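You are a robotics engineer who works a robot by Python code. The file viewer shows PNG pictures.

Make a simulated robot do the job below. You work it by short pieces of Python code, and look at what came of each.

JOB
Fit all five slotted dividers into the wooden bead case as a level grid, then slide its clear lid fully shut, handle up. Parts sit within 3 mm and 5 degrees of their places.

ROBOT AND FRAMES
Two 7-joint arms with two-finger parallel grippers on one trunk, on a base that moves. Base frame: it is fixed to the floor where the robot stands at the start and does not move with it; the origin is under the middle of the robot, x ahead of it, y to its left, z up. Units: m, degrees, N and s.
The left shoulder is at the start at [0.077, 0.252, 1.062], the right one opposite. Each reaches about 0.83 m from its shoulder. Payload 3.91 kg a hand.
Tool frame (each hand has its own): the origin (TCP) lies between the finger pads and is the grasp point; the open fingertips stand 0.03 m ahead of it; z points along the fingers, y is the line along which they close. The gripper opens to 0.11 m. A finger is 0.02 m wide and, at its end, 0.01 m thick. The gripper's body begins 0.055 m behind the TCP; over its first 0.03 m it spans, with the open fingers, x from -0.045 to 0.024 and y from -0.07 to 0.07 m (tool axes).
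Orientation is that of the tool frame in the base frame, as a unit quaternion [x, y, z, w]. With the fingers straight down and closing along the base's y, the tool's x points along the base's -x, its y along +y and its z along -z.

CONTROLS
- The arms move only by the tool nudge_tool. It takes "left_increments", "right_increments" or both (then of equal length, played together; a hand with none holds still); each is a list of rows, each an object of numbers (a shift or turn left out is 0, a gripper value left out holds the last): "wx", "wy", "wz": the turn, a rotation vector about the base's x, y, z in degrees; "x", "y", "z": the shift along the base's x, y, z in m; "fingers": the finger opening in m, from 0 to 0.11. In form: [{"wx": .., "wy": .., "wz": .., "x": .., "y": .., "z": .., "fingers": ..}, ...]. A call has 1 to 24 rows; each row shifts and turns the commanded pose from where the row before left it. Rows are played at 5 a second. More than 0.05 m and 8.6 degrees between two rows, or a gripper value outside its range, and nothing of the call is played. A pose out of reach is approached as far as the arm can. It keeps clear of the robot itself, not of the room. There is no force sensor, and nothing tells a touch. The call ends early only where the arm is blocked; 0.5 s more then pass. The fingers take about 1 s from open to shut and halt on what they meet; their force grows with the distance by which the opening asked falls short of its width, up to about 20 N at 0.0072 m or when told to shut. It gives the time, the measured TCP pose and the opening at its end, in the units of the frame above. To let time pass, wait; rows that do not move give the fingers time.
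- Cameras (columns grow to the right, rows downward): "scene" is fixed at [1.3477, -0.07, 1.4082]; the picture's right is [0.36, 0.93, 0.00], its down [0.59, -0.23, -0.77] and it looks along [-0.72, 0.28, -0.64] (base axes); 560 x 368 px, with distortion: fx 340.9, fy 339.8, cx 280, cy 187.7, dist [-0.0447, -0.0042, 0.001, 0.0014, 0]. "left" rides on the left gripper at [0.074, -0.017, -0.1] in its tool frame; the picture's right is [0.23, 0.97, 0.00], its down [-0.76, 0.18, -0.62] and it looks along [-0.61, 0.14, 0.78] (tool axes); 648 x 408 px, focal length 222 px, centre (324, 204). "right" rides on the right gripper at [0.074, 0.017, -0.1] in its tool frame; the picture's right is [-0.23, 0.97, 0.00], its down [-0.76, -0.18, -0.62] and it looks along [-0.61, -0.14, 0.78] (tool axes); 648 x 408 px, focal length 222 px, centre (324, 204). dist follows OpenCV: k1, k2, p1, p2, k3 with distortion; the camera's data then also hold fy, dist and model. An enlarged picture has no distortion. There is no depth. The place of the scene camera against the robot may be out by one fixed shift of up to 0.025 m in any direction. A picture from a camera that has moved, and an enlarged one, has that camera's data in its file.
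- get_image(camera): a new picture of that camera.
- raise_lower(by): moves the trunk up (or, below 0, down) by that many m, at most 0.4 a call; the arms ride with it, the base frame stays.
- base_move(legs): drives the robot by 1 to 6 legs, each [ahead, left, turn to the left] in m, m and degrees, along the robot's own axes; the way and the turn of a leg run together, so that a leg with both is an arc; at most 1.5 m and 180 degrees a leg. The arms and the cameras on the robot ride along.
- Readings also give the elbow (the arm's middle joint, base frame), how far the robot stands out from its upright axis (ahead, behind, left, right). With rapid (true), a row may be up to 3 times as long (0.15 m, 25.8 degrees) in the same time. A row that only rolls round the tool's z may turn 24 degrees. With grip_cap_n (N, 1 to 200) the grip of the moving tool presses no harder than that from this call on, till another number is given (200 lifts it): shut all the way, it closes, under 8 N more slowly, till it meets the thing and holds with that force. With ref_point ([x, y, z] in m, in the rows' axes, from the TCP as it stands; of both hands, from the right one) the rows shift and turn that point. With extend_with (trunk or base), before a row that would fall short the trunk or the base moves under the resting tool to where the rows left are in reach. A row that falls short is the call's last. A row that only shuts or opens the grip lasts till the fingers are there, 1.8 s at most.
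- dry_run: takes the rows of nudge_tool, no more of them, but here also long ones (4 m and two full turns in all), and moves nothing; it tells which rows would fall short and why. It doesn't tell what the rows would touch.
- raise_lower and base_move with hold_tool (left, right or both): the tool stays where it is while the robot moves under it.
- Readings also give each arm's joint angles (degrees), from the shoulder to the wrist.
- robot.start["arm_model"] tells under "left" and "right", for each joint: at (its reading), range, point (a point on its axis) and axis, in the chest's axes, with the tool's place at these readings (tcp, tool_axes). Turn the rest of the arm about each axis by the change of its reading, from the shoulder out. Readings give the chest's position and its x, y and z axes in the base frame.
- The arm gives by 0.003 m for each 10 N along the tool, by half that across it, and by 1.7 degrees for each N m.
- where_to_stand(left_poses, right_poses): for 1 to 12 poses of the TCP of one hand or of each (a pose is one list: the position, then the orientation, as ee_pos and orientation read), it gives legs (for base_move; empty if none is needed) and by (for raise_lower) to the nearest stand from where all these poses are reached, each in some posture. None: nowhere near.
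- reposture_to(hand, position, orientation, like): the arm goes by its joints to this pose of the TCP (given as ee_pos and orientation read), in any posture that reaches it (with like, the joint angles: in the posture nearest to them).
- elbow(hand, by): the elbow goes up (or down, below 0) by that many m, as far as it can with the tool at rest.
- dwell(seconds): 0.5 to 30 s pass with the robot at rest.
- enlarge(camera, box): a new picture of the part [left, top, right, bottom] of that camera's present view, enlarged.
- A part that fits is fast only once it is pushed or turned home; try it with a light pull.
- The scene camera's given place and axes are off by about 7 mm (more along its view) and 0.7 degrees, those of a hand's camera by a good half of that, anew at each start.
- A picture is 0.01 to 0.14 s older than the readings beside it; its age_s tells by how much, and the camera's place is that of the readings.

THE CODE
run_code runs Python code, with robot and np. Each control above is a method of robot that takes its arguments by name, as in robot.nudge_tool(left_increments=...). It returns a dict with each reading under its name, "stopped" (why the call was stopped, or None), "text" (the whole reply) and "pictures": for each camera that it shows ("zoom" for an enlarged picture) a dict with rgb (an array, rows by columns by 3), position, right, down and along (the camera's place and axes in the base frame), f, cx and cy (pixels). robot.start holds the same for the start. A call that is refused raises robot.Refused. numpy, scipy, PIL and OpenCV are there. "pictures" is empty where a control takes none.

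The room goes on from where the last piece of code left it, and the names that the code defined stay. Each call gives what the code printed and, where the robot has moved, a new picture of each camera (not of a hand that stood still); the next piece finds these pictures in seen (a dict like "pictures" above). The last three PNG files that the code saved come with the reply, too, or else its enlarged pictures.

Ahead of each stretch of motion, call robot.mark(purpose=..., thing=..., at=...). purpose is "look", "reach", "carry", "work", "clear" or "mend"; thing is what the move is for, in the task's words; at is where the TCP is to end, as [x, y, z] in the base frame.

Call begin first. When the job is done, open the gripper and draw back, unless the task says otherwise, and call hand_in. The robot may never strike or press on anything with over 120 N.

Request:
begin()

```text
The code runs in /workdir/runs/start0.
clock: 0.0
left_ee_pos: [0.2949, 0.3151, 1.0922]
left_orientation: [0.001, 1.0, 0.0, 0.0]
left_grip_width: 0.1098
left_joint angles: [34.6, 116.3, 35.3, 131.9, -45.4, 96.5, -127.4]
left_elbow: [0.0946, 0.5432, 1.226]
right_ee_pos: [0.4323, 0.0005, 1.0143]
right_orientation: [0.0, 1.0, 0.0, 0.0]
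right_grip_width: 0.1097
right_joint angles: [136.4, 13.4, -81.3, 99.8, -74.2, 99.1, -91.3]
right_elbow: [0.3973, -0.299, 1.1454]
trunk travel left (down, up): [-0.325, 0.189]
robot x, y, heading: [-0.0023, 0.0017, 0.3]
stands out: [0.487, 0.311, 0.621, 0.358]
chest position: [0.0606, -0.0002, 1.0716]
chest axes: [[0.8457, 0.0, -0.5337], [0.0, 1.0, 0.0], [0.5337, 0.0, 0.8457]]
at 0 s; pictures: scene, right, left
```

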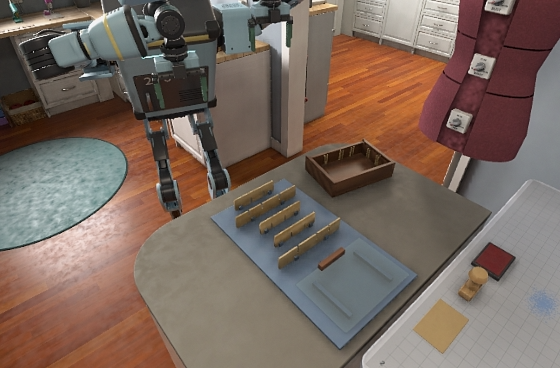

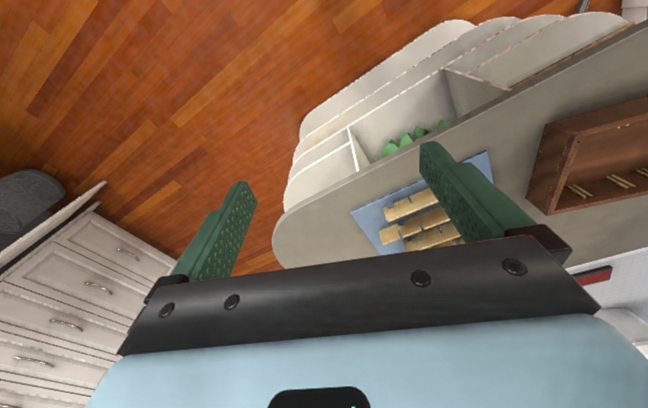

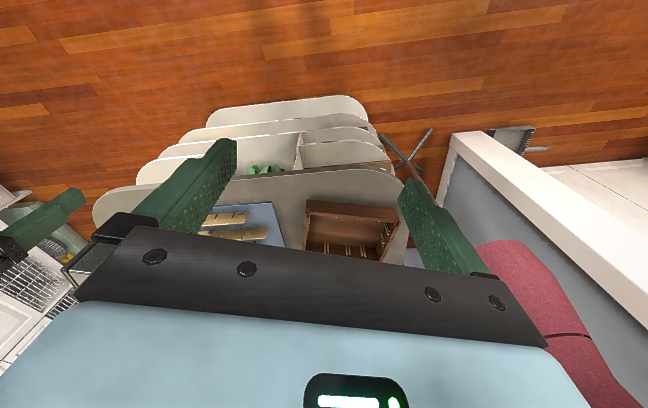

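```python
import numpy as np, cv2
from PIL import Image
print(robot.start.keys())
for k,v in robot.start['pictures'].items():
    print(k,{a:b for a,b in v.items() if a!='rgb'})
print(robot.start['arm_model'])
z1=robot.enlarge(camera='scene',box=[295,130,405,205])
print(z1.keys()); 
p=z1['pictures']['zoom']; print({a:b for a,b in p.items() if a!='rgb'}, p['rgb'].shape)
z2=robot.enlarge(camera='scene',box=[220,170,370,280])
z3=robot.enlarge(camera='scene',box=[280,230,430,350])
```

```text
dict_keys(['stopped', 'text', 'clock', 'left_ee_pos', 'left_orientation', 'left_grip_width', 'left_joint angles', 'left_elbow', 'right_ee_pos', 'right_orientation', 'right_grip_width', 'right_joint angles', 'right_elbow', 'trunk travel left (down, up)', 'robot x, y, heading', 'stands out', 'chest position', 'chest axes', 'pictures', 'arm_model'])
scene {'position': array([ 1.3477, -0.07  ,  1.4082]), 'right': array([0.3606, 0.9327, 0.    ]), 'down': array([ 0.5931, -0.2293, -0.7718]), 'along': array([-0.7198,  0.2783, -0.6359]), 'f': 340.9, 'cx': 280.0, 'cy': 187.7, 'fy': 339.8, 'dist': array([-0.0447, -0.0042,  0.001 ,  0.0014,  0.    ]), 'model': 'radial', 'age_s': 0.127}
right {'position': array([0.3572, 0.0179, 1.1143]), 'right': array([2.261e-01, 9.741e-01, 7.000e-04]), 'down': array([ 0.7614, -0.1772,  0.6236]), 'along': array([ 0.6076, -0.1405, -0.7817]), 'f': 221.6, 'cx': 324.0, 'cy': 204.0, 'age_s': 0.11}
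left {'position': array([0.2234, 0.2985, 1.1924]), 'right': array([-0.2263,  0.9741,  0.    ]), 'down': array([0.7612, 0.1768, 0.624 ]), 'along': array([ 0.6079,  0.1413, -0.7814]), 'f': 221.6, 'cx': 324.0, 'cy': 204.0, 'age_s': 0.126}
{'left': {'at': [34.58, 116.32, 35.28, 131.89, -45.42, 96.54, -127.41], 'range': [[-66.0, 170.0], [-23.0, 147.0], [-147.0, 147.0], [2.0, 144.0], [-164.0, 164.0], [-115.0, 115.0], [-172.0, 172.0]], 'point': [[0.02, 0.182, 0.0], [0.02, 0.252, 0.0], [-0.0051, 0.3415, 0.0364], [-0.0524, 0.5426, 0.1482], [-0.0062, 0.4799, 0.2153], [0.0877, 0.3151, 0.3027], [0.1171, 0.3151, 0.2562]], 'axis': [[0.0, -1.0, 0.0], [0.8234, 0.0, 0.5675], [0.2516, -0.8964, -0.365], [0.8908, 0.3619, -0.2747], [-0.4496, 0.7891, -0.4185], [0.6718, 0.6075, 0.4238], [-0.5336, 0.0001, 0.8457]], 'slides': [False, False, False, False, False, False, False], 'tcp': [0.1891, 0.3151, 0.142], 'tool_axes': [[-0.8457, 0.0001, -0.5336], [0.0001, 1.0, -0.0001], [0.5336, -0.0001, -0.8457]]}, 'right': {'at': [136.4, 13.44, -81.32, 99.81, -74.21, 99.13, -91.26], 'range': [[-66.0, 170.0], [-23.0, 147.0], [-147.0, 147.0], [2.0, 144.0], [-164.0, 164.0], [-115.0, 115.0], [-172.0, 172.0]], 'point': [[0.02, -0.182, 0.0], [0.02, -0.252, 0.0], [0.087, -0.2752, 0.0703], [0.2447, -0.3005, 0.2425], [0.2583, -0.2054, 0.2791], [0.2445, 0.0008, 0.3097], [0.2739, 0.0008, 0.2632]], 'axis': [[0.0, -1.0, 0.0], [0.7242, 0.0, -0.6896], [0.6707, -0.2324, 0.7043], [-0.7401, -0.1468, 0.6563], [-0.0659, 0.987, 0.1465], [-0.8454, 0.0228, -0.5336], [0.5338, 0.0004, -0.8456]], 'slides': [False, False, False, False, False, False, False], 'tcp': [0.346, 0.0008, 0.1491], 'tool_axes': [[-0.8456, 0.0007, -0.5338], [0.0004, 1.0, 0.0008], [0.5338, 0.0004, -0.8456]]}}
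dict_keys(['stopped', 'text', '4.87 times; it has an f, cx and cy of its own', 'pictures'])
{'position': array([ 1.3477, -0.07  ,  1.4082]), 'right': array([0.3606, 0.9327, 0.    ]), 'down': array([ 0.5931, -0.2293, -0.7718]), 'along': array([-0.7198,  0.2783, -0.6359]), 'f': 1661.6, 'cx': -63.1, 'cy': 284.0, 'age_s': 0.127} (369, 560, 3)
at 0 s; pictures: 002_zoom.png, 003_zoom.png, 004_zoom.png
```

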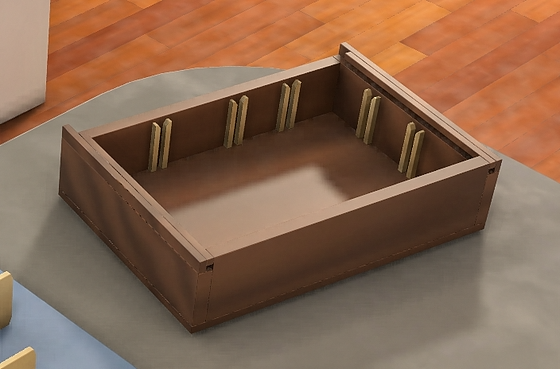

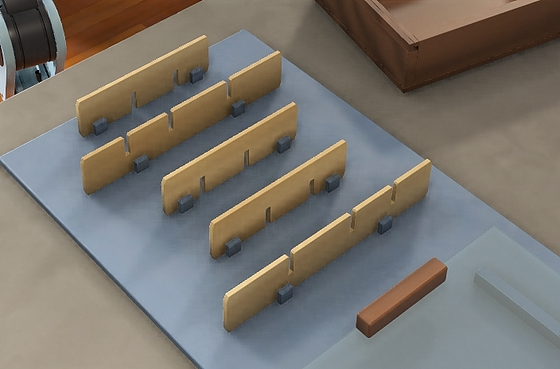

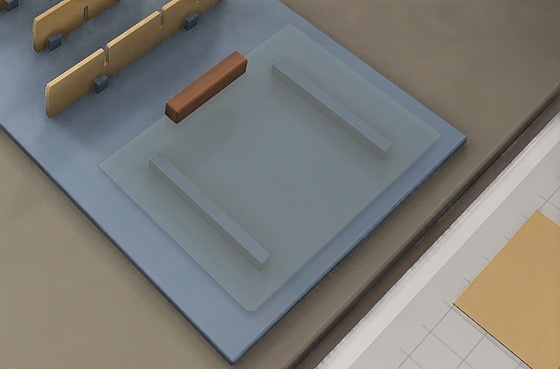

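```python
def Z(cam,box):
    r=robot.enlarge(camera=cam,box=box); return r['pictures']['zoom']
def save(img,name):
    Image.fromarray(np.asarray(img).astype(np.uint8)).save(name)
def big(p,name,s=2):
    im=cv2.resize(p['rgb'],None,fx=s,fy=s,interpolation=cv2.INTER_CUBIC); save(im,name)
def ray(p,u,v):
    fy=p.get('fy',p['f'])
    x=(u-p['cx'])/p['f']; y=(v-p['cy'])/fy
    if 'dist' in p:
        K=np.array([[p['f'],0,p['cx']],[0,fy,p['cy']],[0,0,1]])
        x,y=cv2.undistortPoints(np.array([[[u,v]]],float),K,np.array(p['dist'])).ravel()
    d=x*np.array(p['right'])+y*np.array(p['down'])+np.array(p['along'])
    return np.array(p['position']),d/np.linalg.norm(d)
def onz(p,u,v,z):
    o,d=ray(p,u,v); return o+d*(z-o[2])/d[2]
def proj(p,X):
    X=np.atleast_2d(X)-np.array(p['position'])
    c=np.stack([X@p['right'],X@p['down'],X@p['along']],1)
    fy=p.get('fy',p['f'])
    if 'dist' in p:
        K=np.array([[p['f'],0,p['cx']],[0,fy,p['cy']],[0,0,1]])
        return cv2.projectPoints(c,np.zeros(3),np.zeros(3),K,np.array(p['dist']))[0].reshape(-1,2)
    return np.stack([c[:,0]/c[:,2]*p['f']+p['cx'],c[:,1]/c[:,2]*fy+p['cy']],1)
def tri(obs):
    A=np.zeros((3,3));b=np.zeros(3)
    R=[ray(*o) for o in obs]
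    for o,d in R:
        M=np.eye(3)-np.outer(d,d);A+=M;b+=M@o
    X=np.linalg.solve(A,b)
    return X,[np.linalg.norm(np.cross(X-o,d)) for o,d in R]
S_case=Z('scene',[303,134,399,198])
R_case=Z('right',[520,85,648,225])
L_case=Z('left',[295,185,405,270])
big(S_case,'a.png');big(R_case,'b.png');big(L_case,'c.png')
for p in (S_case,R_case,L_case): print(p['rgb'].shape,p['f'],p['cx'],p['cy'])
```

```text
(369, 560, 3) 1946.0 -127.2 309.8
(408, 648, 3) 645.8 -296.2 346.8
(408, 648, 3) 1063.7 199.2 91.2
at 0 s; pictures: a.png, b.png, c.png
```

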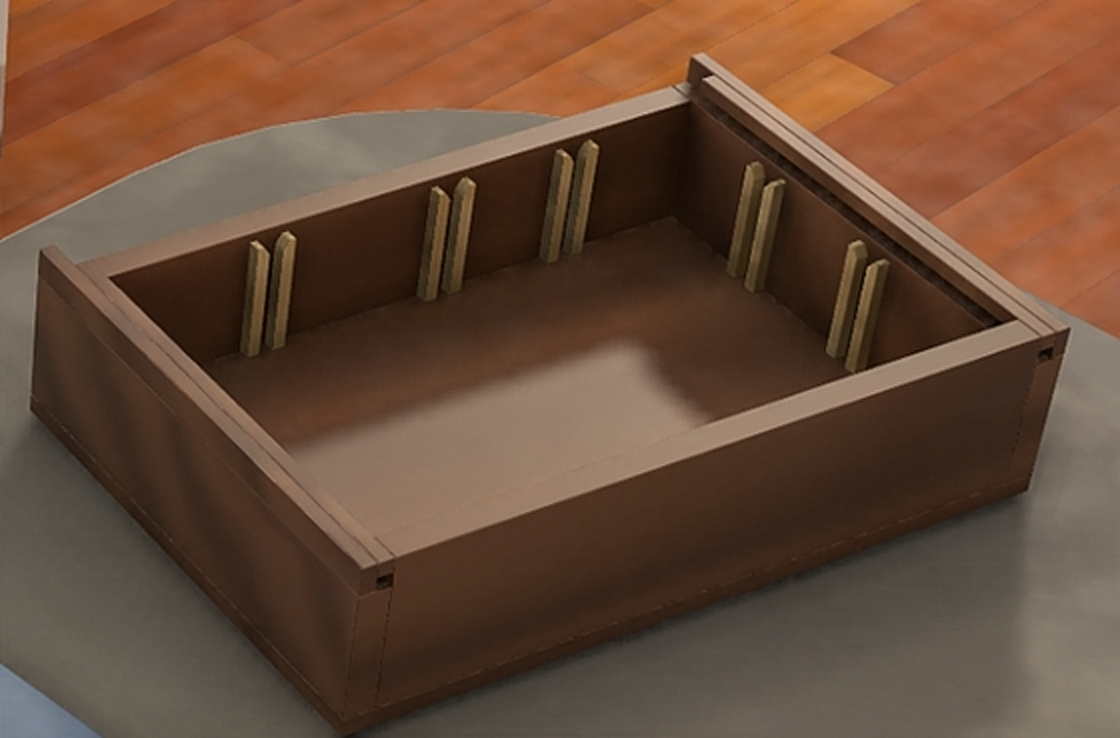

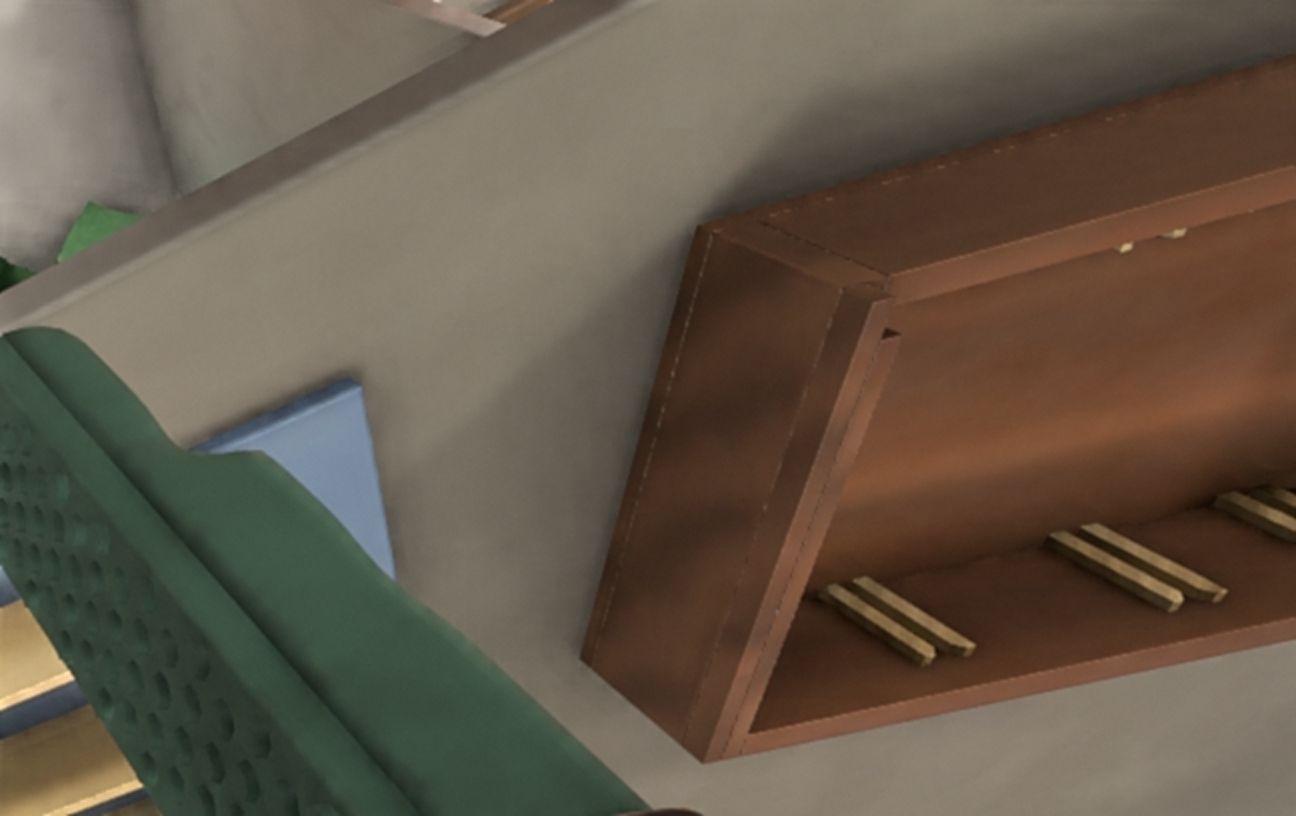

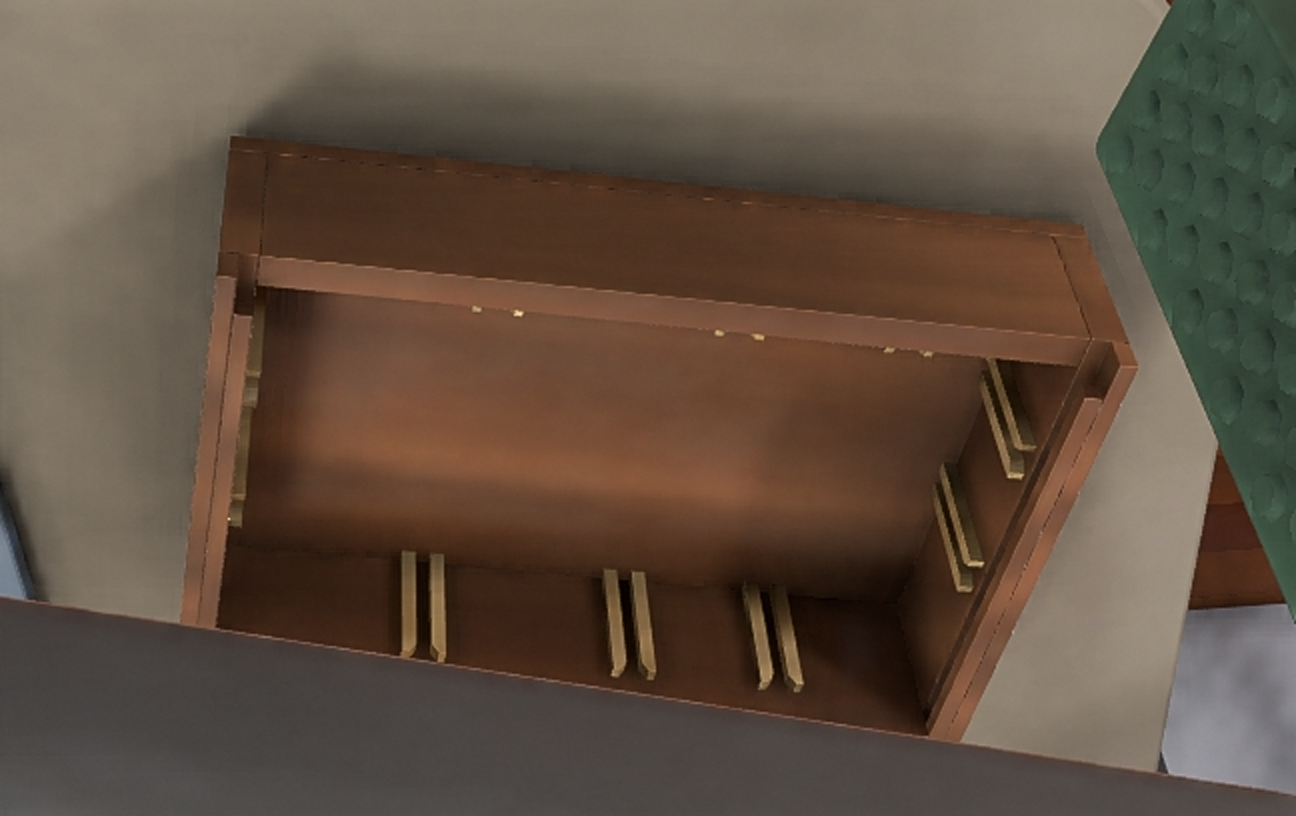

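```python
def o(p,u,v,s=2): return (p,u/s,v/s)
for n,obs in dict(A=[o(S_case,31,408),o(R_case,698,226),o(L_case,231,136)],
 A2=[o(R_case,698,226),o(L_case,231,136)],
 B=[o(S_case,343,735),o(R_case,582,657)],
 C=[o(S_case,42,249),o(R_case,873,302),o(L_case,217,276)],
 C2=[o(R_case,873,302),o(L_case,217,276)],
 D=[o(S_case,362,569),o(R_case,704,763)],
 E=[o(S_case,704,53),o(L_case,1138,366)]).items():
    X,e=tri(obs);print(n,X.round(4),np.round(e,4))
S_d1=Z('scene',[226,176,322,240]); S_d2=Z('scene',[256,206,352,272]); S_lid=Z('scene',[290,232,420,342])
big(S_d1,'a.png');big(S_d2,'b.png');big(S_lid,'c.png')
```

```text
A [0.5529 0.3288 0.7603] [0.006  0.0034 0.0029]
A2 [0.5523 0.3313 0.7627] [0.0003 0.0003]
B [0.7067 0.3445 0.7592] [0.0051 0.0051]
C [0.5529 0.3289 0.8141] [0.0057 0.003  0.003 ]
C2 [0.5524 0.3313 0.8162] [0.0005 0.0005]
D [0.7064 0.3437 0.8134] [0.005 0.005]
E [0.5301 0.5508 0.8139] [0.0044 0.0044]
at 0 s; pictures: a.png, b.png, c.png
```

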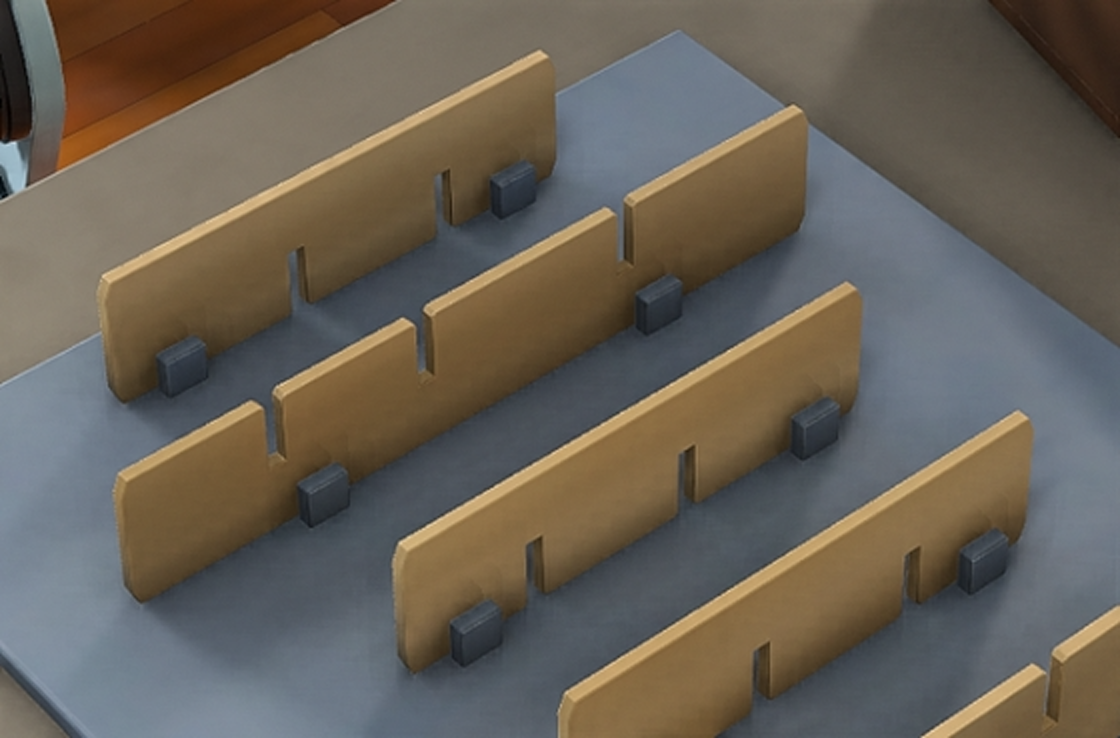

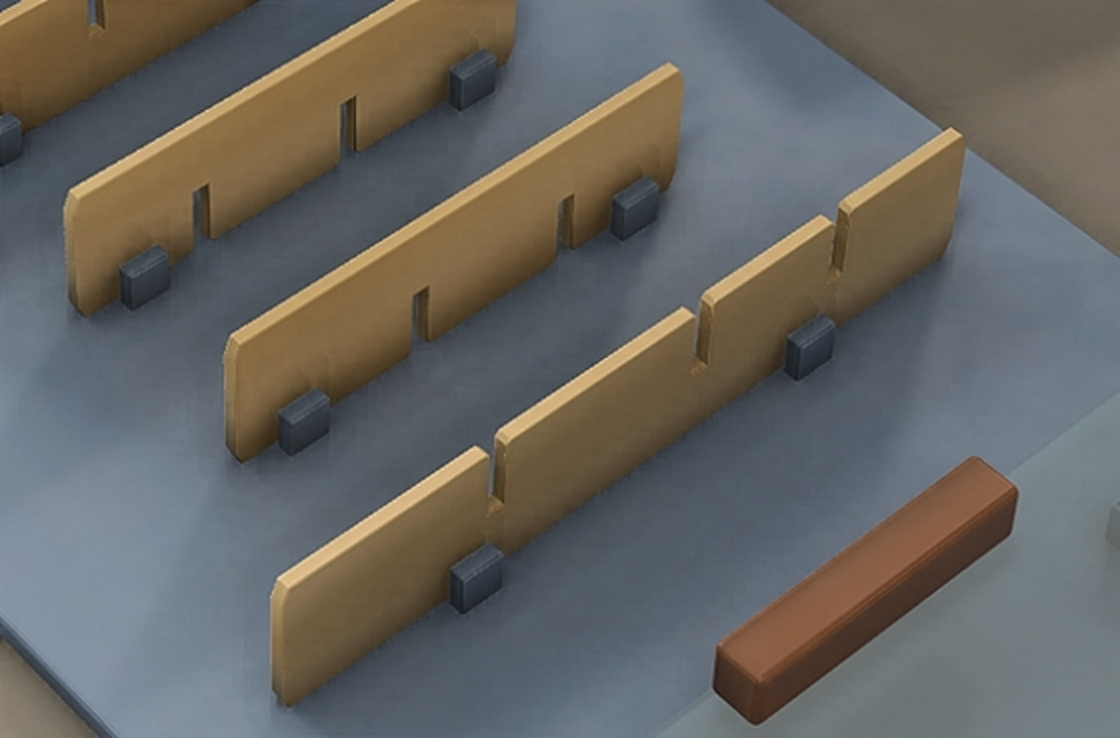

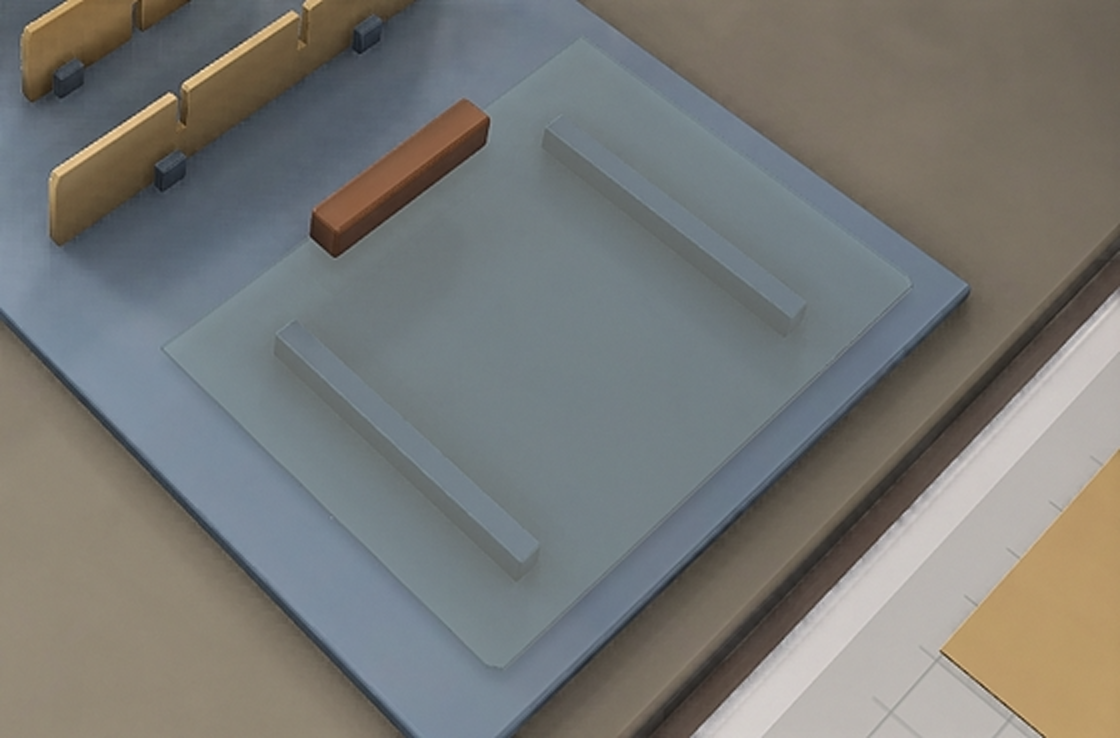

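```python
def P(p,u,v,z,s=2): return onz(p,u/s,v/s,z)
np.set_printoptions(precision=4,suppress=True,linewidth=160)
zt=0.760
print('case bottom',[P(S_case,*uv,zt) for uv in [(31,408),(343,735),(1028,489)]])
print('case top',[P(S_case,*uv,0.814) for uv in [(42,249),(362,569),(1069,329),(704,53)]])
print('guides near wall bottom',[P(S_case,*uv,zt+.005) for uv in [(252,356),(277,348),(429,300),(453,292),(550,263),(573,254)]])
print('guides +y wall bottom',[P(S_case,*uv,zt+.005) for uv in [(735,276),(754,291),(835,358),(856,373)]])
zm=zt+0.004
print('mat',[P(S_d1,680,31,zm),P(S_lid,970,290,zm)])
D={'S1':(S_d1,[(124,403),(552,178)],[(108,277),(543,54)],[(302,306),(446,230)]),
'L1':(S_d1,[(141,603),(803,226)],[(126,476),(795,107)],[(268,398),(421,313),(621,202)]),
'S2':(S_d1,[(413,673),(856,404)],[(405,546),(850,285)],[(538,598),(688,506)]),
'S3':(S_d2,[(240,462),(675,184)],[(233,338),(672,66)],[(423,345),(567,253)]),
'L2':(S_d2,[(288,706),(951,247)],[(282,582),(953,131)],[(492,441),(700,300),(837,209)])}
for k,(p,b,t,s) in D.items():
    B=[P(p,*uv,zm) for uv in b]
    for h in (0.036,0.04):
        T=[P(p,*uv,zm+h) for uv in t]; print(k,h,'top',T)
    d=B[1]-B[0];L=np.linalg.norm(d);print(k,'bot',B,L,np.degrees(np.arctan2(d[1],d[0])))
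    Sx=[P(p,*uv,zm if k[0]=='S' else zm+0.038) for uv in s]
    print('   slots rel. centre',[round((x-(B[0]+B[1])/2)@d/L,4) for x in Sx])
print('lid',[P(S_lid,*uv,zm+0.014) for uv in [(163,348),(583,38),(915,282),(497,672)]])
print('handle bottom',[P(S_lid,*uv,zm+0.014) for uv in [(310,234),(334,257),(487,143)]])
print('handle top',[P(S_lid,*uv,zm+0.03) for uv in [(311,209),(335,232),(490,117),(466,98)]])
```

```text
case bottom [array([0.5558, 0.322 , 0.76  ]), array([0.7112, 0.338 , 0.76  ]), array([0.6879, 0.5605, 0.76  ])]
case top [array([0.5566, 0.3221, 0.814 ]), array([0.7112, 0.3373, 0.814 ]), array([0.6886, 0.5594, 0.814 ]), array([0.5335, 0.5444, 0.814 ])]
guides near wall bottom [array([0.5619, 0.3876, 0.765 ]), array([0.5609, 0.396 , 0.765 ]), array([0.5555, 0.4478, 0.765 ]), array([0.5544, 0.4563, 0.765 ]), array([0.5515, 0.49  , 0.765 ]), array([0.5499, 0.4987, 0.765 ])]
guides +y wall bottom [array([0.5768, 0.5368, 0.765 ]), array([0.5854, 0.5378, 0.765 ]), array([0.6222, 0.541 , 0.765 ]), array([0.6305, 0.5424, 0.765 ])]
mat [array([0.5827, 0.2403, 0.764 ]), array([1.0253, 0.3903, 0.764 ])]
S1 0.036 top [array([0.6641, 0.0635, 0.8   ]), array([0.6217, 0.1875, 0.8   ])]
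S1 0.04 top [array([0.6686, 0.0626, 0.804 ]), array([0.6265, 0.1858, 0.804 ])]
S1 bot [array([0.669 , 0.0629, 0.764 ]), array([0.6276, 0.1872, 0.764 ])] 0.1310244930347338 108.42103958640831
   slots rel. centre [np.float64(-0.0124), np.float64(0.0323)]
L1 0.036 top [array([0.7297, 0.0496, 0.8   ]), array([0.6639, 0.2381, 0.8   ])]
L1 0.04 top [array([0.7338, 0.0488, 0.804 ]), array([0.6684, 0.2361, 0.804 ])]
L1 bot [array([0.7339, 0.0489, 0.764 ]), array([0.6679, 0.2397, 0.764 ])] 0.20182887687059814 109.08365809613555
   slots rel. centre [np.float64(-0.0613), np.float64(-0.0174), np.float64(0.0433)]
S2 0.036 top [array([0.7725, 0.1003, 0.8   ]), array([0.7293, 0.2243, 0.8   ])]
S2 0.04 top [array([0.7762, 0.0991, 0.804 ]), array([0.7333, 0.2224, 0.804 ])]
S2 bot [array([0.7763, 0.0994, 0.764 ]), array([0.7324, 0.226 , 0.764 ])] 0.13392562699564708 109.15756507672045
   slots rel. centre [np.float64(-0.0313), np.float64(0.0138)]
S3 0.036 top [array([0.8259, 0.118 , 0.8   ]), array([0.7833, 0.2428, 0.8   ])]
S3 0.04 top [array([0.8293, 0.1167, 0.804 ]), array([0.787 , 0.2407, 0.804 ])]
S3 bot [array([0.8299, 0.1177, 0.764 ]), array([0.7869, 0.2444, 0.764 ])] 0.13370825408475864 108.74112594940372
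   slots rel. centre [np.float64(-0.0131), np.float64(0.0317)]
L2 0.036 top [array([0.8912, 0.1042, 0.8   ]), array([0.8258, 0.2933, 0.8   ])]
L2 0.04 top [array([0.8942, 0.103 , 0.804 ]), array([0.8292, 0.2909, 0.804 ])]
L2 bot [array([0.8948, 0.1041, 0.764 ]), array([0.8288, 0.2956, 0.764 ])] 0.20261315944137567 109.00624650405172
   slots rel. centre [np.float64(-0.0438), np.float64(0.0176), np.float64(0.0602)]
lid [array([0.9552, 0.1175, 0.778 ]), array([0.887 , 0.3185, 0.778 ]), array([1.023 , 0.3651, 0.778 ]), array([1.0916, 0.165 , 0.778 ])]
handle bottom [array([0.9313, 0.1829, 0.778 ]), array([0.9429, 0.1863, 0.778 ]), array([0.9181, 0.2598, 0.778 ])]
handle top [array([0.9326, 0.1814, 0.794 ]), array([0.9441, 0.1847, 0.794 ]), array([0.9191, 0.2583, 0.794 ]), array([0.9084, 0.2546, 0.794 ])]
at 0 s; pictures: none, as the robot has not moved
```

```python
S0=robot.start['pictures']['scene']
for uv in [(185,368),(160,330),(134,275),(136,255),(150,235),(180,218),(210,203),(260,180),(305,155),(330,144),(360,143),(410,167),(445,187),(492,212),(345,366)]:
    print(uv,onz(S0,*uv,0.76))
print('feet',onz(S0,175,218,0),onz(S0,222,196,0))
print('form base',onz(S0,447,185,0.7))
rb=Z('scene',[20,0,340,230]); big(rb,'a.png')
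big(robot.start['pictures']['left'],'b.png');big(robot.start['pictures']['right'],'c.png')
from scipy.spatial.transform import Rotation as Rot
def Rdown(yaw):  # yaw 0: tool x=-X, y=+Y
    return Rot.from_euler('z',yaw,degrees=True)*Rot.from_quat([0,1,0,0])
def pose(p,yaw): return list(map(float,p))+list(map(float,Rdown(yaw).as_quat()))
poses=[pose([0.86,0.205,0.82],109),pose([0.70,0.15,0.82],-71),pose([0.63,0.45,0.82],96),pose([0.92,0.23,0.82],109),pose([0.39,0.425,0.85],96),pose([0.55,0.44,0.85],96),pose([0.61,0.5,0.82],6)]
print(robot.where_to_stand(left_poses=poses)['text'])
print(robot.where_to_stand(right_poses=poses)['text'])
poses=[pose([0.86,0.205,0.82],-71),pose([0.70,0.15,0.82],109),pose([0.63,0.45,0.82],-84),pose([0.92,0.23,0.82],-71),pose([0.39,0.425,0.85],-84),pose([0.55,0.44,0.85],-84),pose([0.61,0.5,0.82],6)]
print(robot.where_to_stand(left_poses=poses)['text'])
print(robot.where_to_stand(right_poses=poses)['text'])
```

```text
(185, 368) [ 1.0382 -0.1379  0.76  ]
(160, 330) [ 0.9461 -0.1726  0.76  ]
(134, 275) [ 0.7881 -0.2142  0.76  ]
(136, 255) [ 0.7282 -0.2063  0.76  ]
(150, 235) [ 0.6722 -0.1682  0.76  ]
(180, 218) [ 0.6369 -0.0859  0.76  ]
(210, 203) [0.6061 0.0034 0.76  ]
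(260, 180) [0.5569 0.1698 0.76  ]
(305, 155) [0.4815 0.3557 0.76  ]
(330, 144) [0.4496 0.4675 0.76  ]
(360, 143) [0.4819 0.5709 0.76  ]
(410, 167) [0.667  0.6459 0.76  ]
(445, 187) [0.7905 0.6806 0.76  ]
(492, 212) [0.9269 0.7276 0.76  ]
(345, 366) [1.14   0.1384 0.76  ]
feet [-0.2071 -0.1323  0.    ] [-0.3014  0.1745  0.    ]
form base [0.733 0.764 0.7  ]
legs: [[0.3, -0.075, 0.0]]
by: -0.1
legs: [[0.225, 0.075, 0.0], [0.0, 0.0, 60.0]]
by: 0.0
legs: [[0.3, -0.075, 0.0]]
by: -0.1
legs: [[0.225, 0.075, 0.0], [0.0, 0.0, 60.0]]
by: 0.0
at 0 s; pictures: scene, a.png, b.png, c.png
```

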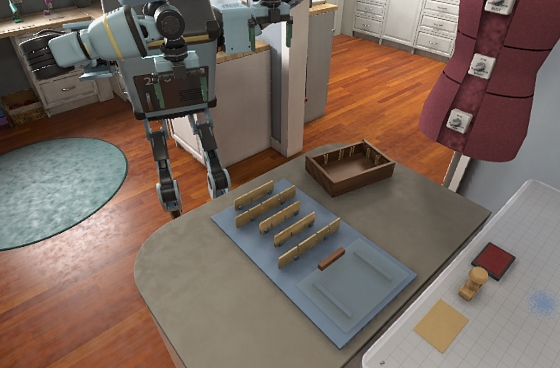

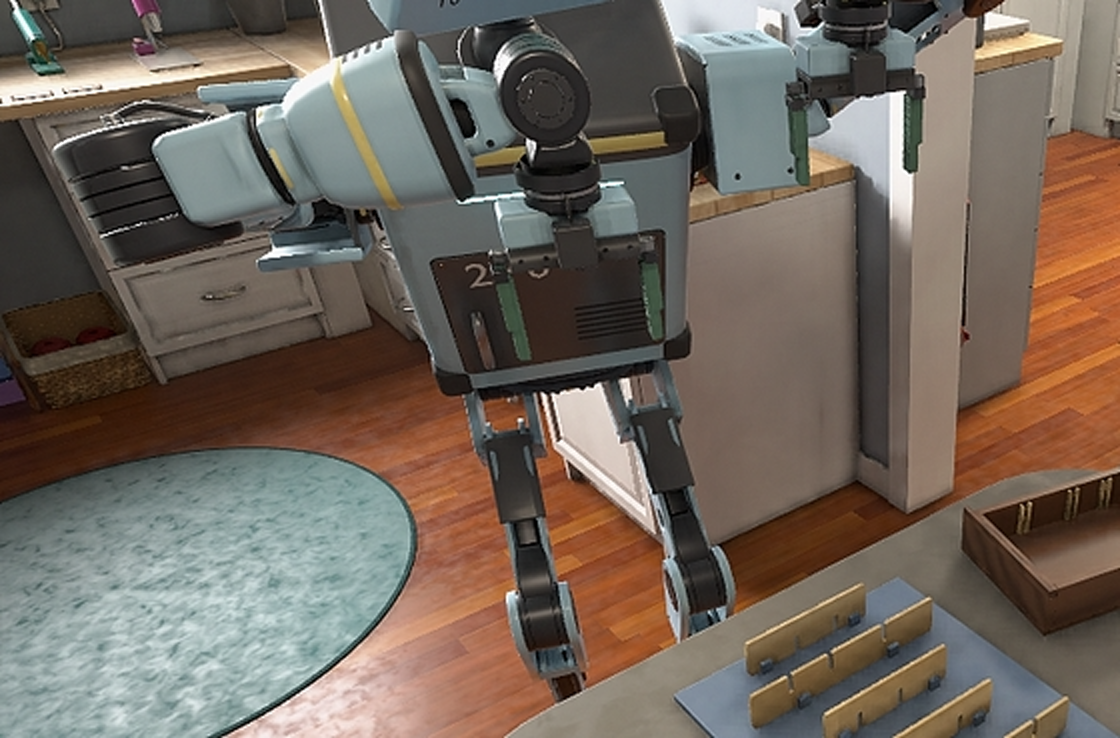

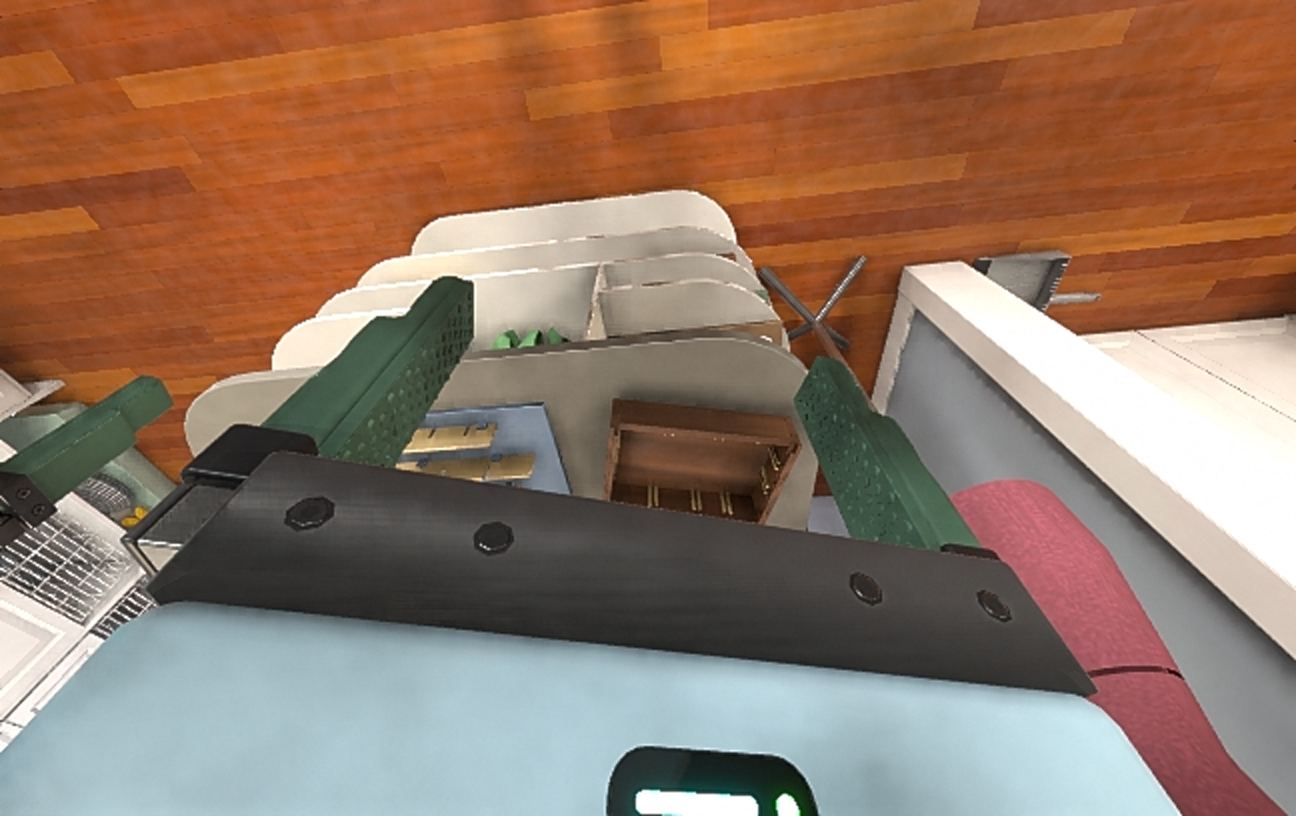

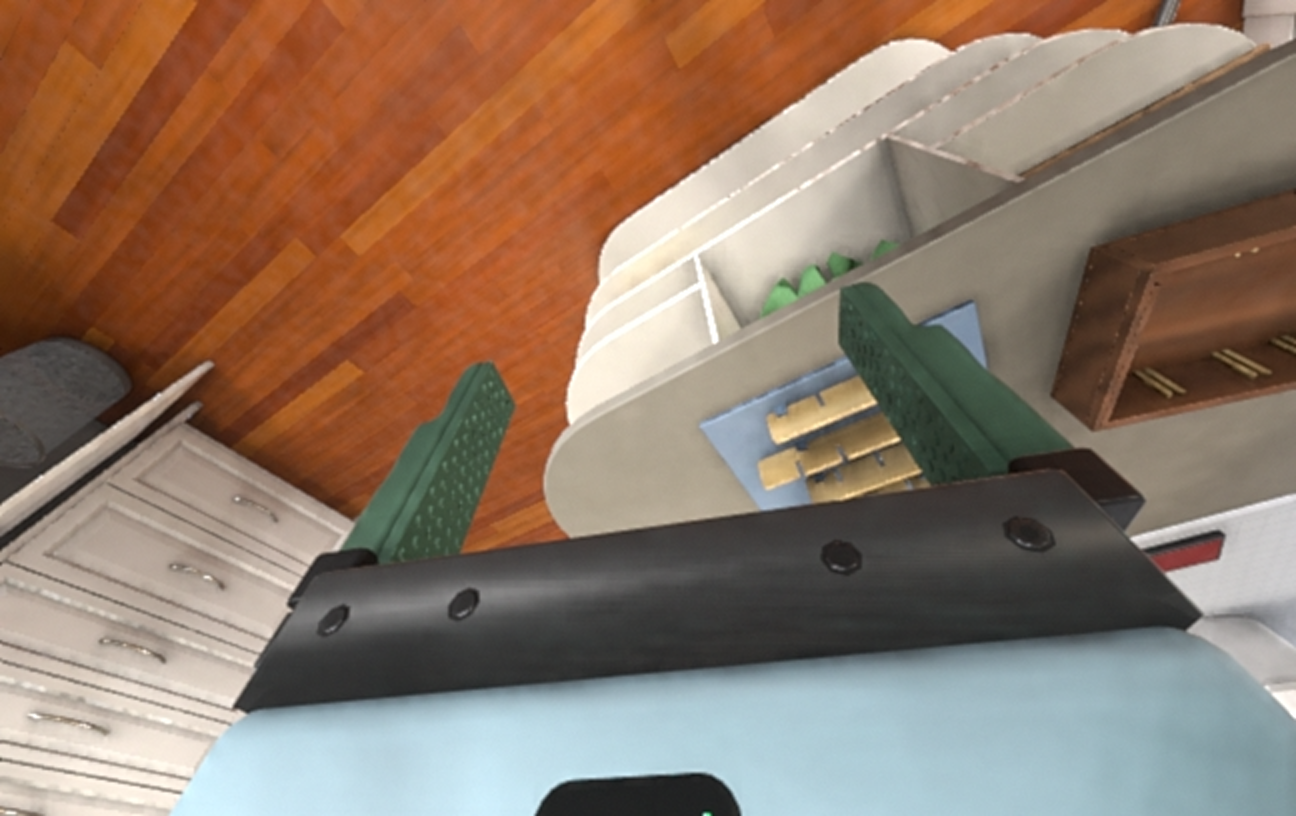

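```python
L0=robot.start['pictures']['left'];R0=robot.start['pictures']['right']
print('form foot',onz(L0,409,160,0.05), 'pillar',onz(L0,452,134,0),onz(L0,482,131,0), onz(S0,287,158,0))
for z in (0.8,0.85,0.9,0.95,1.0): print(z,onz(S0,420,130,z),onz(S0,470,160,z),onz(S0,515,157,z),'|',onz(L0,476,246,z),onz(L0,520,241,z))
print('shelf bottom',[onz(L0,*uv,0.05) for uv in [(208,120),(222,108),(345,95),(365,110)]])
AM=robot.start['arm_model']
def fk(q,side='left'):
    m=AM[side];R=np.eye(3);t=np.zeros(3);pts=[]
    for i in range(7):
        a=np.array(m['axis'][i]);a=a/np.linalg.norm(a);p=np.array(m['point'][i])
        pts.append(R@p+t)
        Ri=Rot.from_rotvec(a*np.radians(q[i]-m['at'][i])).as_matrix()
        t=R@(p-Ri@p)+t;R=R@Ri
    return R@np.array(m['tcp'])+t,R@np.array(m['tool_axes']).T,np.array(pts)
Rc=np.array(robot.start['chest axes']).T;pc=np.array(robot.start['chest position'])
p,R,pts=fk(AM['left']['at']);print(Rc@p+pc,Rc@R,Rc@pts[3]+pc)
from scipy.optimize import least_squares
rng_=np.array(AM['left']['range'])
def ik(pos,yaw,stand,q0,dz=0):
    Rb=Rot.from_euler('z',stand[2],degrees=True).as_matrix();tb=np.array([stand[0],stand[1],dz])
    Rw=Rb@Rc;tw=Rb@pc+tb
    Rt=Rdown(yaw).as_matrix()
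    def f(q):
        p,R,pts=fk(q)
        return np.r_[(Rw@p+tw-pos)*1000,Rot.from_matrix(Rw@R@Rt.T).as_rotvec()*200,(q-q0)[:6]*0.01]
    r=least_squares(f,np.clip(q0,rng_[:,0]+3.1,rng_[:,1]-3.1),bounds=(rng_[:,0]+3,rng_[:,1]-3))
    p,R,pts=fk(r.x)
    return r.x,np.linalg.norm(r.fun[:6]),Rw@pts[3]+tw
T=[('L2',[0.858,0.208,0.82],109),('L2up',[0.858,0.208,0.92],109),('pl',[0.63,0.45,0.82],96),('L1',[0.70,0.15,0.82],109),('pl',[0.59,0.45,0.82],276),('S1',[0.645,0.135,0.82],109),('pS',[0.605,0.51,0.82],186),('pS6',[0.615,0.41,0.82],6),('lid',[0.922,0.23,0.815],109),('lid up',[0.922,0.23,0.90],109),('ins',[0.385,0.425,0.85],96),('end',[0.55,0.44,0.85],96)]
for stand in [(0.3,-0.075,0),(0.27,-0.05,0),(0.30,-0.05,19)]:
  for dz in (0,-0.08):
    print(stand,dz)
    for n,pos,yaw in T:
        q0=np.array([70,60,40,90,-50,90,-140+yaw],float)
        q,e,el=ik(np.array(pos),yaw,stand,q0,dz);print('  ',n,q.round(0),round(e,1),el.round(2))
```

```text
form foot [0.6902 0.904  0.05  ] pillar [0.5119 1.0883 0.    ] [0.4599 1.2379 0.    ] [-0.5457  0.7166  0.    ]
0.8 [0.5358 0.7798 0.8   ] [0.7463 0.8062 0.8   ] [0.7861 0.9608 0.8   ] | [0.5766 0.7973 0.8   ] [0.5333 0.8967 0.8   ]
0.85 [0.6026 0.7099 0.85  ] [0.7958 0.7342 0.85  ] [0.8322 0.876  0.85  ] | [0.5316 0.7338 0.85  ] [0.4938 0.8205 0.85  ]
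0.9 [0.6693 0.64   0.9   ] [0.8452 0.6622 0.9   ] [0.8784 0.7913 0.9   ] | [0.4866 0.6702 0.9   ] [0.4543 0.7443 0.9   ]
0.95 [0.736  0.5702 0.95  ] [0.8947 0.5901 0.95  ] [0.9246 0.7066 0.95  ] | [0.4416 0.6066 0.95  ] [0.4148 0.668  0.95  ]
1.0 [0.8028 0.5003 1.    ] [0.9441 0.5181 1.    ] [0.9708 0.6218 1.    ] | [0.3966 0.5431 1.    ] [0.3754 0.5918 1.    ]
shelf bottom [array([ 0.7148, -0.1904,  0.05  ]), array([ 0.6387, -0.1182,  0.05  ]), array([0.446 , 0.4524, 0.05  ]), array([0.4889, 0.5677, 0.05  ])]
[0.2963 0.3149 1.0908] [[-1.      0.     -0.0001]
 [ 0.0001  1.     -0.0001]
 [ 0.0001 -0.0001 -1.    ]] [0.0954 0.5424 1.2249]
(0.3, -0.075, 0) 0
   L2 [  84.   37.  -41.   93. -120.  112.  -34.] 0.0 [0.61 0.36 0.91]
   L2up [ 105.   43.  -56.   93. -102.  112.  -27.] 0.0 [0.63 0.39 1.  ]
   pl [  10.   59.   36.  119. -112.  112.  -75.] 0.0 [0.34 0.47 0.91]
   L1 [  77.   47.  -48.  130. -110.  112.   -3.] 0.0 [0.56 0.41 0.9 ]
   pl [  -1.   55.   47.  125. -110.  112.  104.] 0.0 [0.3  0.46 0.9 ]
   S1 [  76.   49.  -51.  140. -108.  112.    7.] 0.0 [0.56 0.41 0.9 ]
   pS [   4.   57.   46.  112. -113.  112.    3.] 0.0 [0.32 0.47 0.91]
   pS6 [   7.   58.   36.  128. -110.  112. -157.] 0.0 [0.33 0.47 0.9 ]
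   lid [  90.   31.  -40.   73. -127.  109.  -47.] 0.0 [0.64 0.33 0.92]
   lid up [ 103.   35.  -50.   74. -115.  112.  -42.] 0.0 [0.66 0.35 0.99]
   ins [-32.  24.  85. 141. -98. 112. -98.] 16.0 [0.12 0.34 0.93]
   end [ -14.   54.   61.  132. -103.  112.  -74.] 0.0 [0.26 0.46 0.93]
(0.3, -0.075, 0) -0.08
   L2 [ 101.   42.  -53.   94. -105.  112.  -28.] 0.0 [0.63 0.38 0.9 ]
   L2up [123.  44. -68.  89. -90. 112. -26.] 0.0 [0.64 0.39 0.99]
   pl [ -1.  71.  51. 120. -96. 112. -68.] 0.0 [0.35 0.5  0.9 ]
   L1 [ 97.  50. -54. 130. -93. 112.   3.] 0.0 [0.59 0.42 0.9 ]
   pl [-15.  66.  65. 125. -94. 112. 110.] 0.0 [0.31 0.49 0.9 ]
   S1 [ -9. 136.  42. 141. -74.  60.   7.] 0.0 [0.56 0.39 1.16]
   pS [-12.  68.  64. 113. -99. 112.   9.] 0.0 [0.32 0.5  0.9 ]
   pS6 [  -2.   70.   52.  128.  -94.  112. -150.] 0.0 [0.34 0.5  0.9 ]
   lid [ 102.   34.  -49.   74. -115.  112.  -42.] 0.0 [0.65 0.35 0.9 ]
   lid up [ 119.   37.  -64.   70. -101.  112.  -40.] 0.0 [0.66 0.35 0.98]
   ins [-44.  30. 103. 141. -79. 112. -92.] 11.8 [0.11 0.37 0.92]
   end [-31.  63.  85. 131. -86. 112. -68.] 0.0 [0.27 0.49 0.92]
(0.27, -0.05, 0) 0
   L2 [  88.   31.  -42.   85. -124.  112.  -36.] 0.0 [0.6  0.35 0.91]
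   L2up [ 107.   36.  -57.   85. -105.  112.  -29.] 0.0 [0.62 0.38 1.  ]
   pl [  16.   65.   25.  118. -108.  107.  -67.] 0.0 [0.34 0.51 0.93]
   L1 [  82.   42.  -52.  123. -111.  112.   -4.] 0.0 [0.56 0.41 0.9 ]
   pl [   8.   58.   36.  125. -111.  112.  110.] 0.0 [0.3  0.49 0.9 ]
   S1 [  81.   43.  -55.  133. -109.  112.    7.] 0.0 [0.56 0.41 0.9 ]
   pS [  10.   60.   37.  113. -113.  111.    9.] 0.0 [0.31 0.5  0.91]
   pS6 [  15.   64.   23.  126. -108.  108. -149.] 0.0 [0.33 0.51 0.93]
   lid [  95.   25.  -43.   63. -129.  106.  -49.] 0.0 [0.63 0.32 0.94]
   lid up [ 105.   26.  -47.   64. -121.  112.  -46.] 0.0 [0.65 0.33 0.99]
   ins [-31.  31.  80. 141. -95. 112. -90.] 31.9 [0.11 0.4  0.94]
   end [  -6.   59.   52.  133. -103.  112.  -66.] 0.0 [0.27 0.5  0.93]
(0.27, -0.05, 0) -0.08
   L2 [ 103.   36.  -54.   85. -109.  112.  -30.] 0.0 [0.62 0.38 0.9 ]
   L2up [123.  37. -68.  81. -93. 112. -28.] 0.0 [0.63 0.38 1.  ]
   pl [ 18.  74.  32. 119. -97. 112. -63.] 0.0 [0.35 0.53 0.9 ]
   L1 [100.  44. -58. 123. -95. 112.   3.] 0.0 [0.59 0.42 0.9 ]
   pl [ -2.  70.  52. 125. -94. 112. 117.] 0.0 [0.31 0.52 0.9 ]
   S1 [ 99.  44. -58. 134. -92. 112.  14.] 0.0 [0.59 0.42 0.9 ]
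   pS [ -0.  71.  52. 113. -98. 112.  15.] 0.0 [0.32 0.52 0.9 ]
   pS6 [  18.   73.   31.  127.  -94.  112. -144.] 0.0 [0.35 0.53 0.9 ]
   lid [ 104.   26.  -46.   64. -122.  112.  -46.] 0.0 [0.65 0.33 0.9 ]
   lid up [ 120.   28.  -62.   60. -106.  112.  -44.] 0.0 [0.65 0.34 0.98]
   ins [-44.  38. 102. 141. -75. 112. -83.] 27.6 [0.11 0.43 0.93]
   end [-23.  69.  76. 132. -86. 112. -61.] 0.0 [0.28 0.52 0.92]
(0.3, -0.05, 19) 0
   L2 [  98.    6.  -54.   66. -127.  107.  -44.] 0.0 [0.58 0.32 0.94]
   L2up [ 110.    7.  -58.   66. -115.  112.  -39.] 0.0 [0.6  0.34 1.01]
   pl [  68.   53.  -28.  110. -114.  112.  -68.] 0.0 [0.34 0.5  0.91]
   L1 [  91.   20.  -64.  110. -114.  112.  -11.] 0.0 [0.53 0.39 0.91]
   pl [  59.   58.  -20.  117. -112.  111.  113.] 0.0 [0.3  0.51 0.91]
   S1 [  91.   22.  -68.  122. -111.  112.   -1.] 0.0 [0.52 0.4  0.91]
   pS [  62.   58.  -20.  106. -113.  110.   12.] 0.0 [0.31 0.51 0.92]
   pS6 [  67.   54.  -30.  118. -112.  112. -149.] 0.0 [0.34 0.5  0.91]
   lid [ 107.   -6.  -51.   30. -133.   96.  -61.] 0.0 [0.62 0.26 0.99]
   lid up [ 115.   -6.  -50.   32. -130.  104.  -60.] 0.0 [0.62 0.27 1.04]
   ins [-10.  59.  52. 141. -95. 112. -75.] 28.2 [0.11 0.46 0.94]
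   end [  54.   65.  -13.  126. -104.  112.  -62.] 0.0 [0.27 0.52 0.93]
(0.3, -0.05, 19) -0.08
   L2 [ 107.    7.  -55.   67. -119.  112.  -40.] 0.0 [0.59 0.33 0.91]
   L2up [ 123.    8.  -66.   61. -101.  112.  -38.] 0.0 [0.6  0.34 1.  ]
   pl [ 89.  61. -42. 111. -99. 112. -62.] 0.0 [0.35 0.53 0.9 ]
   L1 [105.  20. -66. 111. -99. 112.  -5.] 0.0 [0.56 0.4  0.9 ]
   pl [ 80.  66. -33. 118. -97. 112. 119.] 0.0 [0.32 0.54 0.9 ]
   S1 [105.  22. -67. 122. -96. 112.   6.] 0.0 [0.55 0.41 0.9 ]
   pS [  81.   66.  -32.  106. -101.  112.   17.] 0.0 [0.32 0.54 0.9 ]
   pS6 [  88.   61.  -43.  118.  -97.  112. -143.] 0.0 [0.35 0.53 0.9 ]
   lid [ 114.   -6.  -50.   32. -130.  103.  -60.] 0.0 [0.62 0.27 0.95]
   lid up [ 125.  -10.  -47.   21. -129.  107.  -64.] 0.0 [0.62 0.24 1.02]
   ins [-26.  69.  80. 141. -76. 112. -69.] 23.9 [0.11 0.49 0.93]
   end [ 10. 110.  24. 125. -75.  80. -62.] 0.0 [0.26 0.53 1.08]
at 0 s; pictures: none, as the robot has not moved
```

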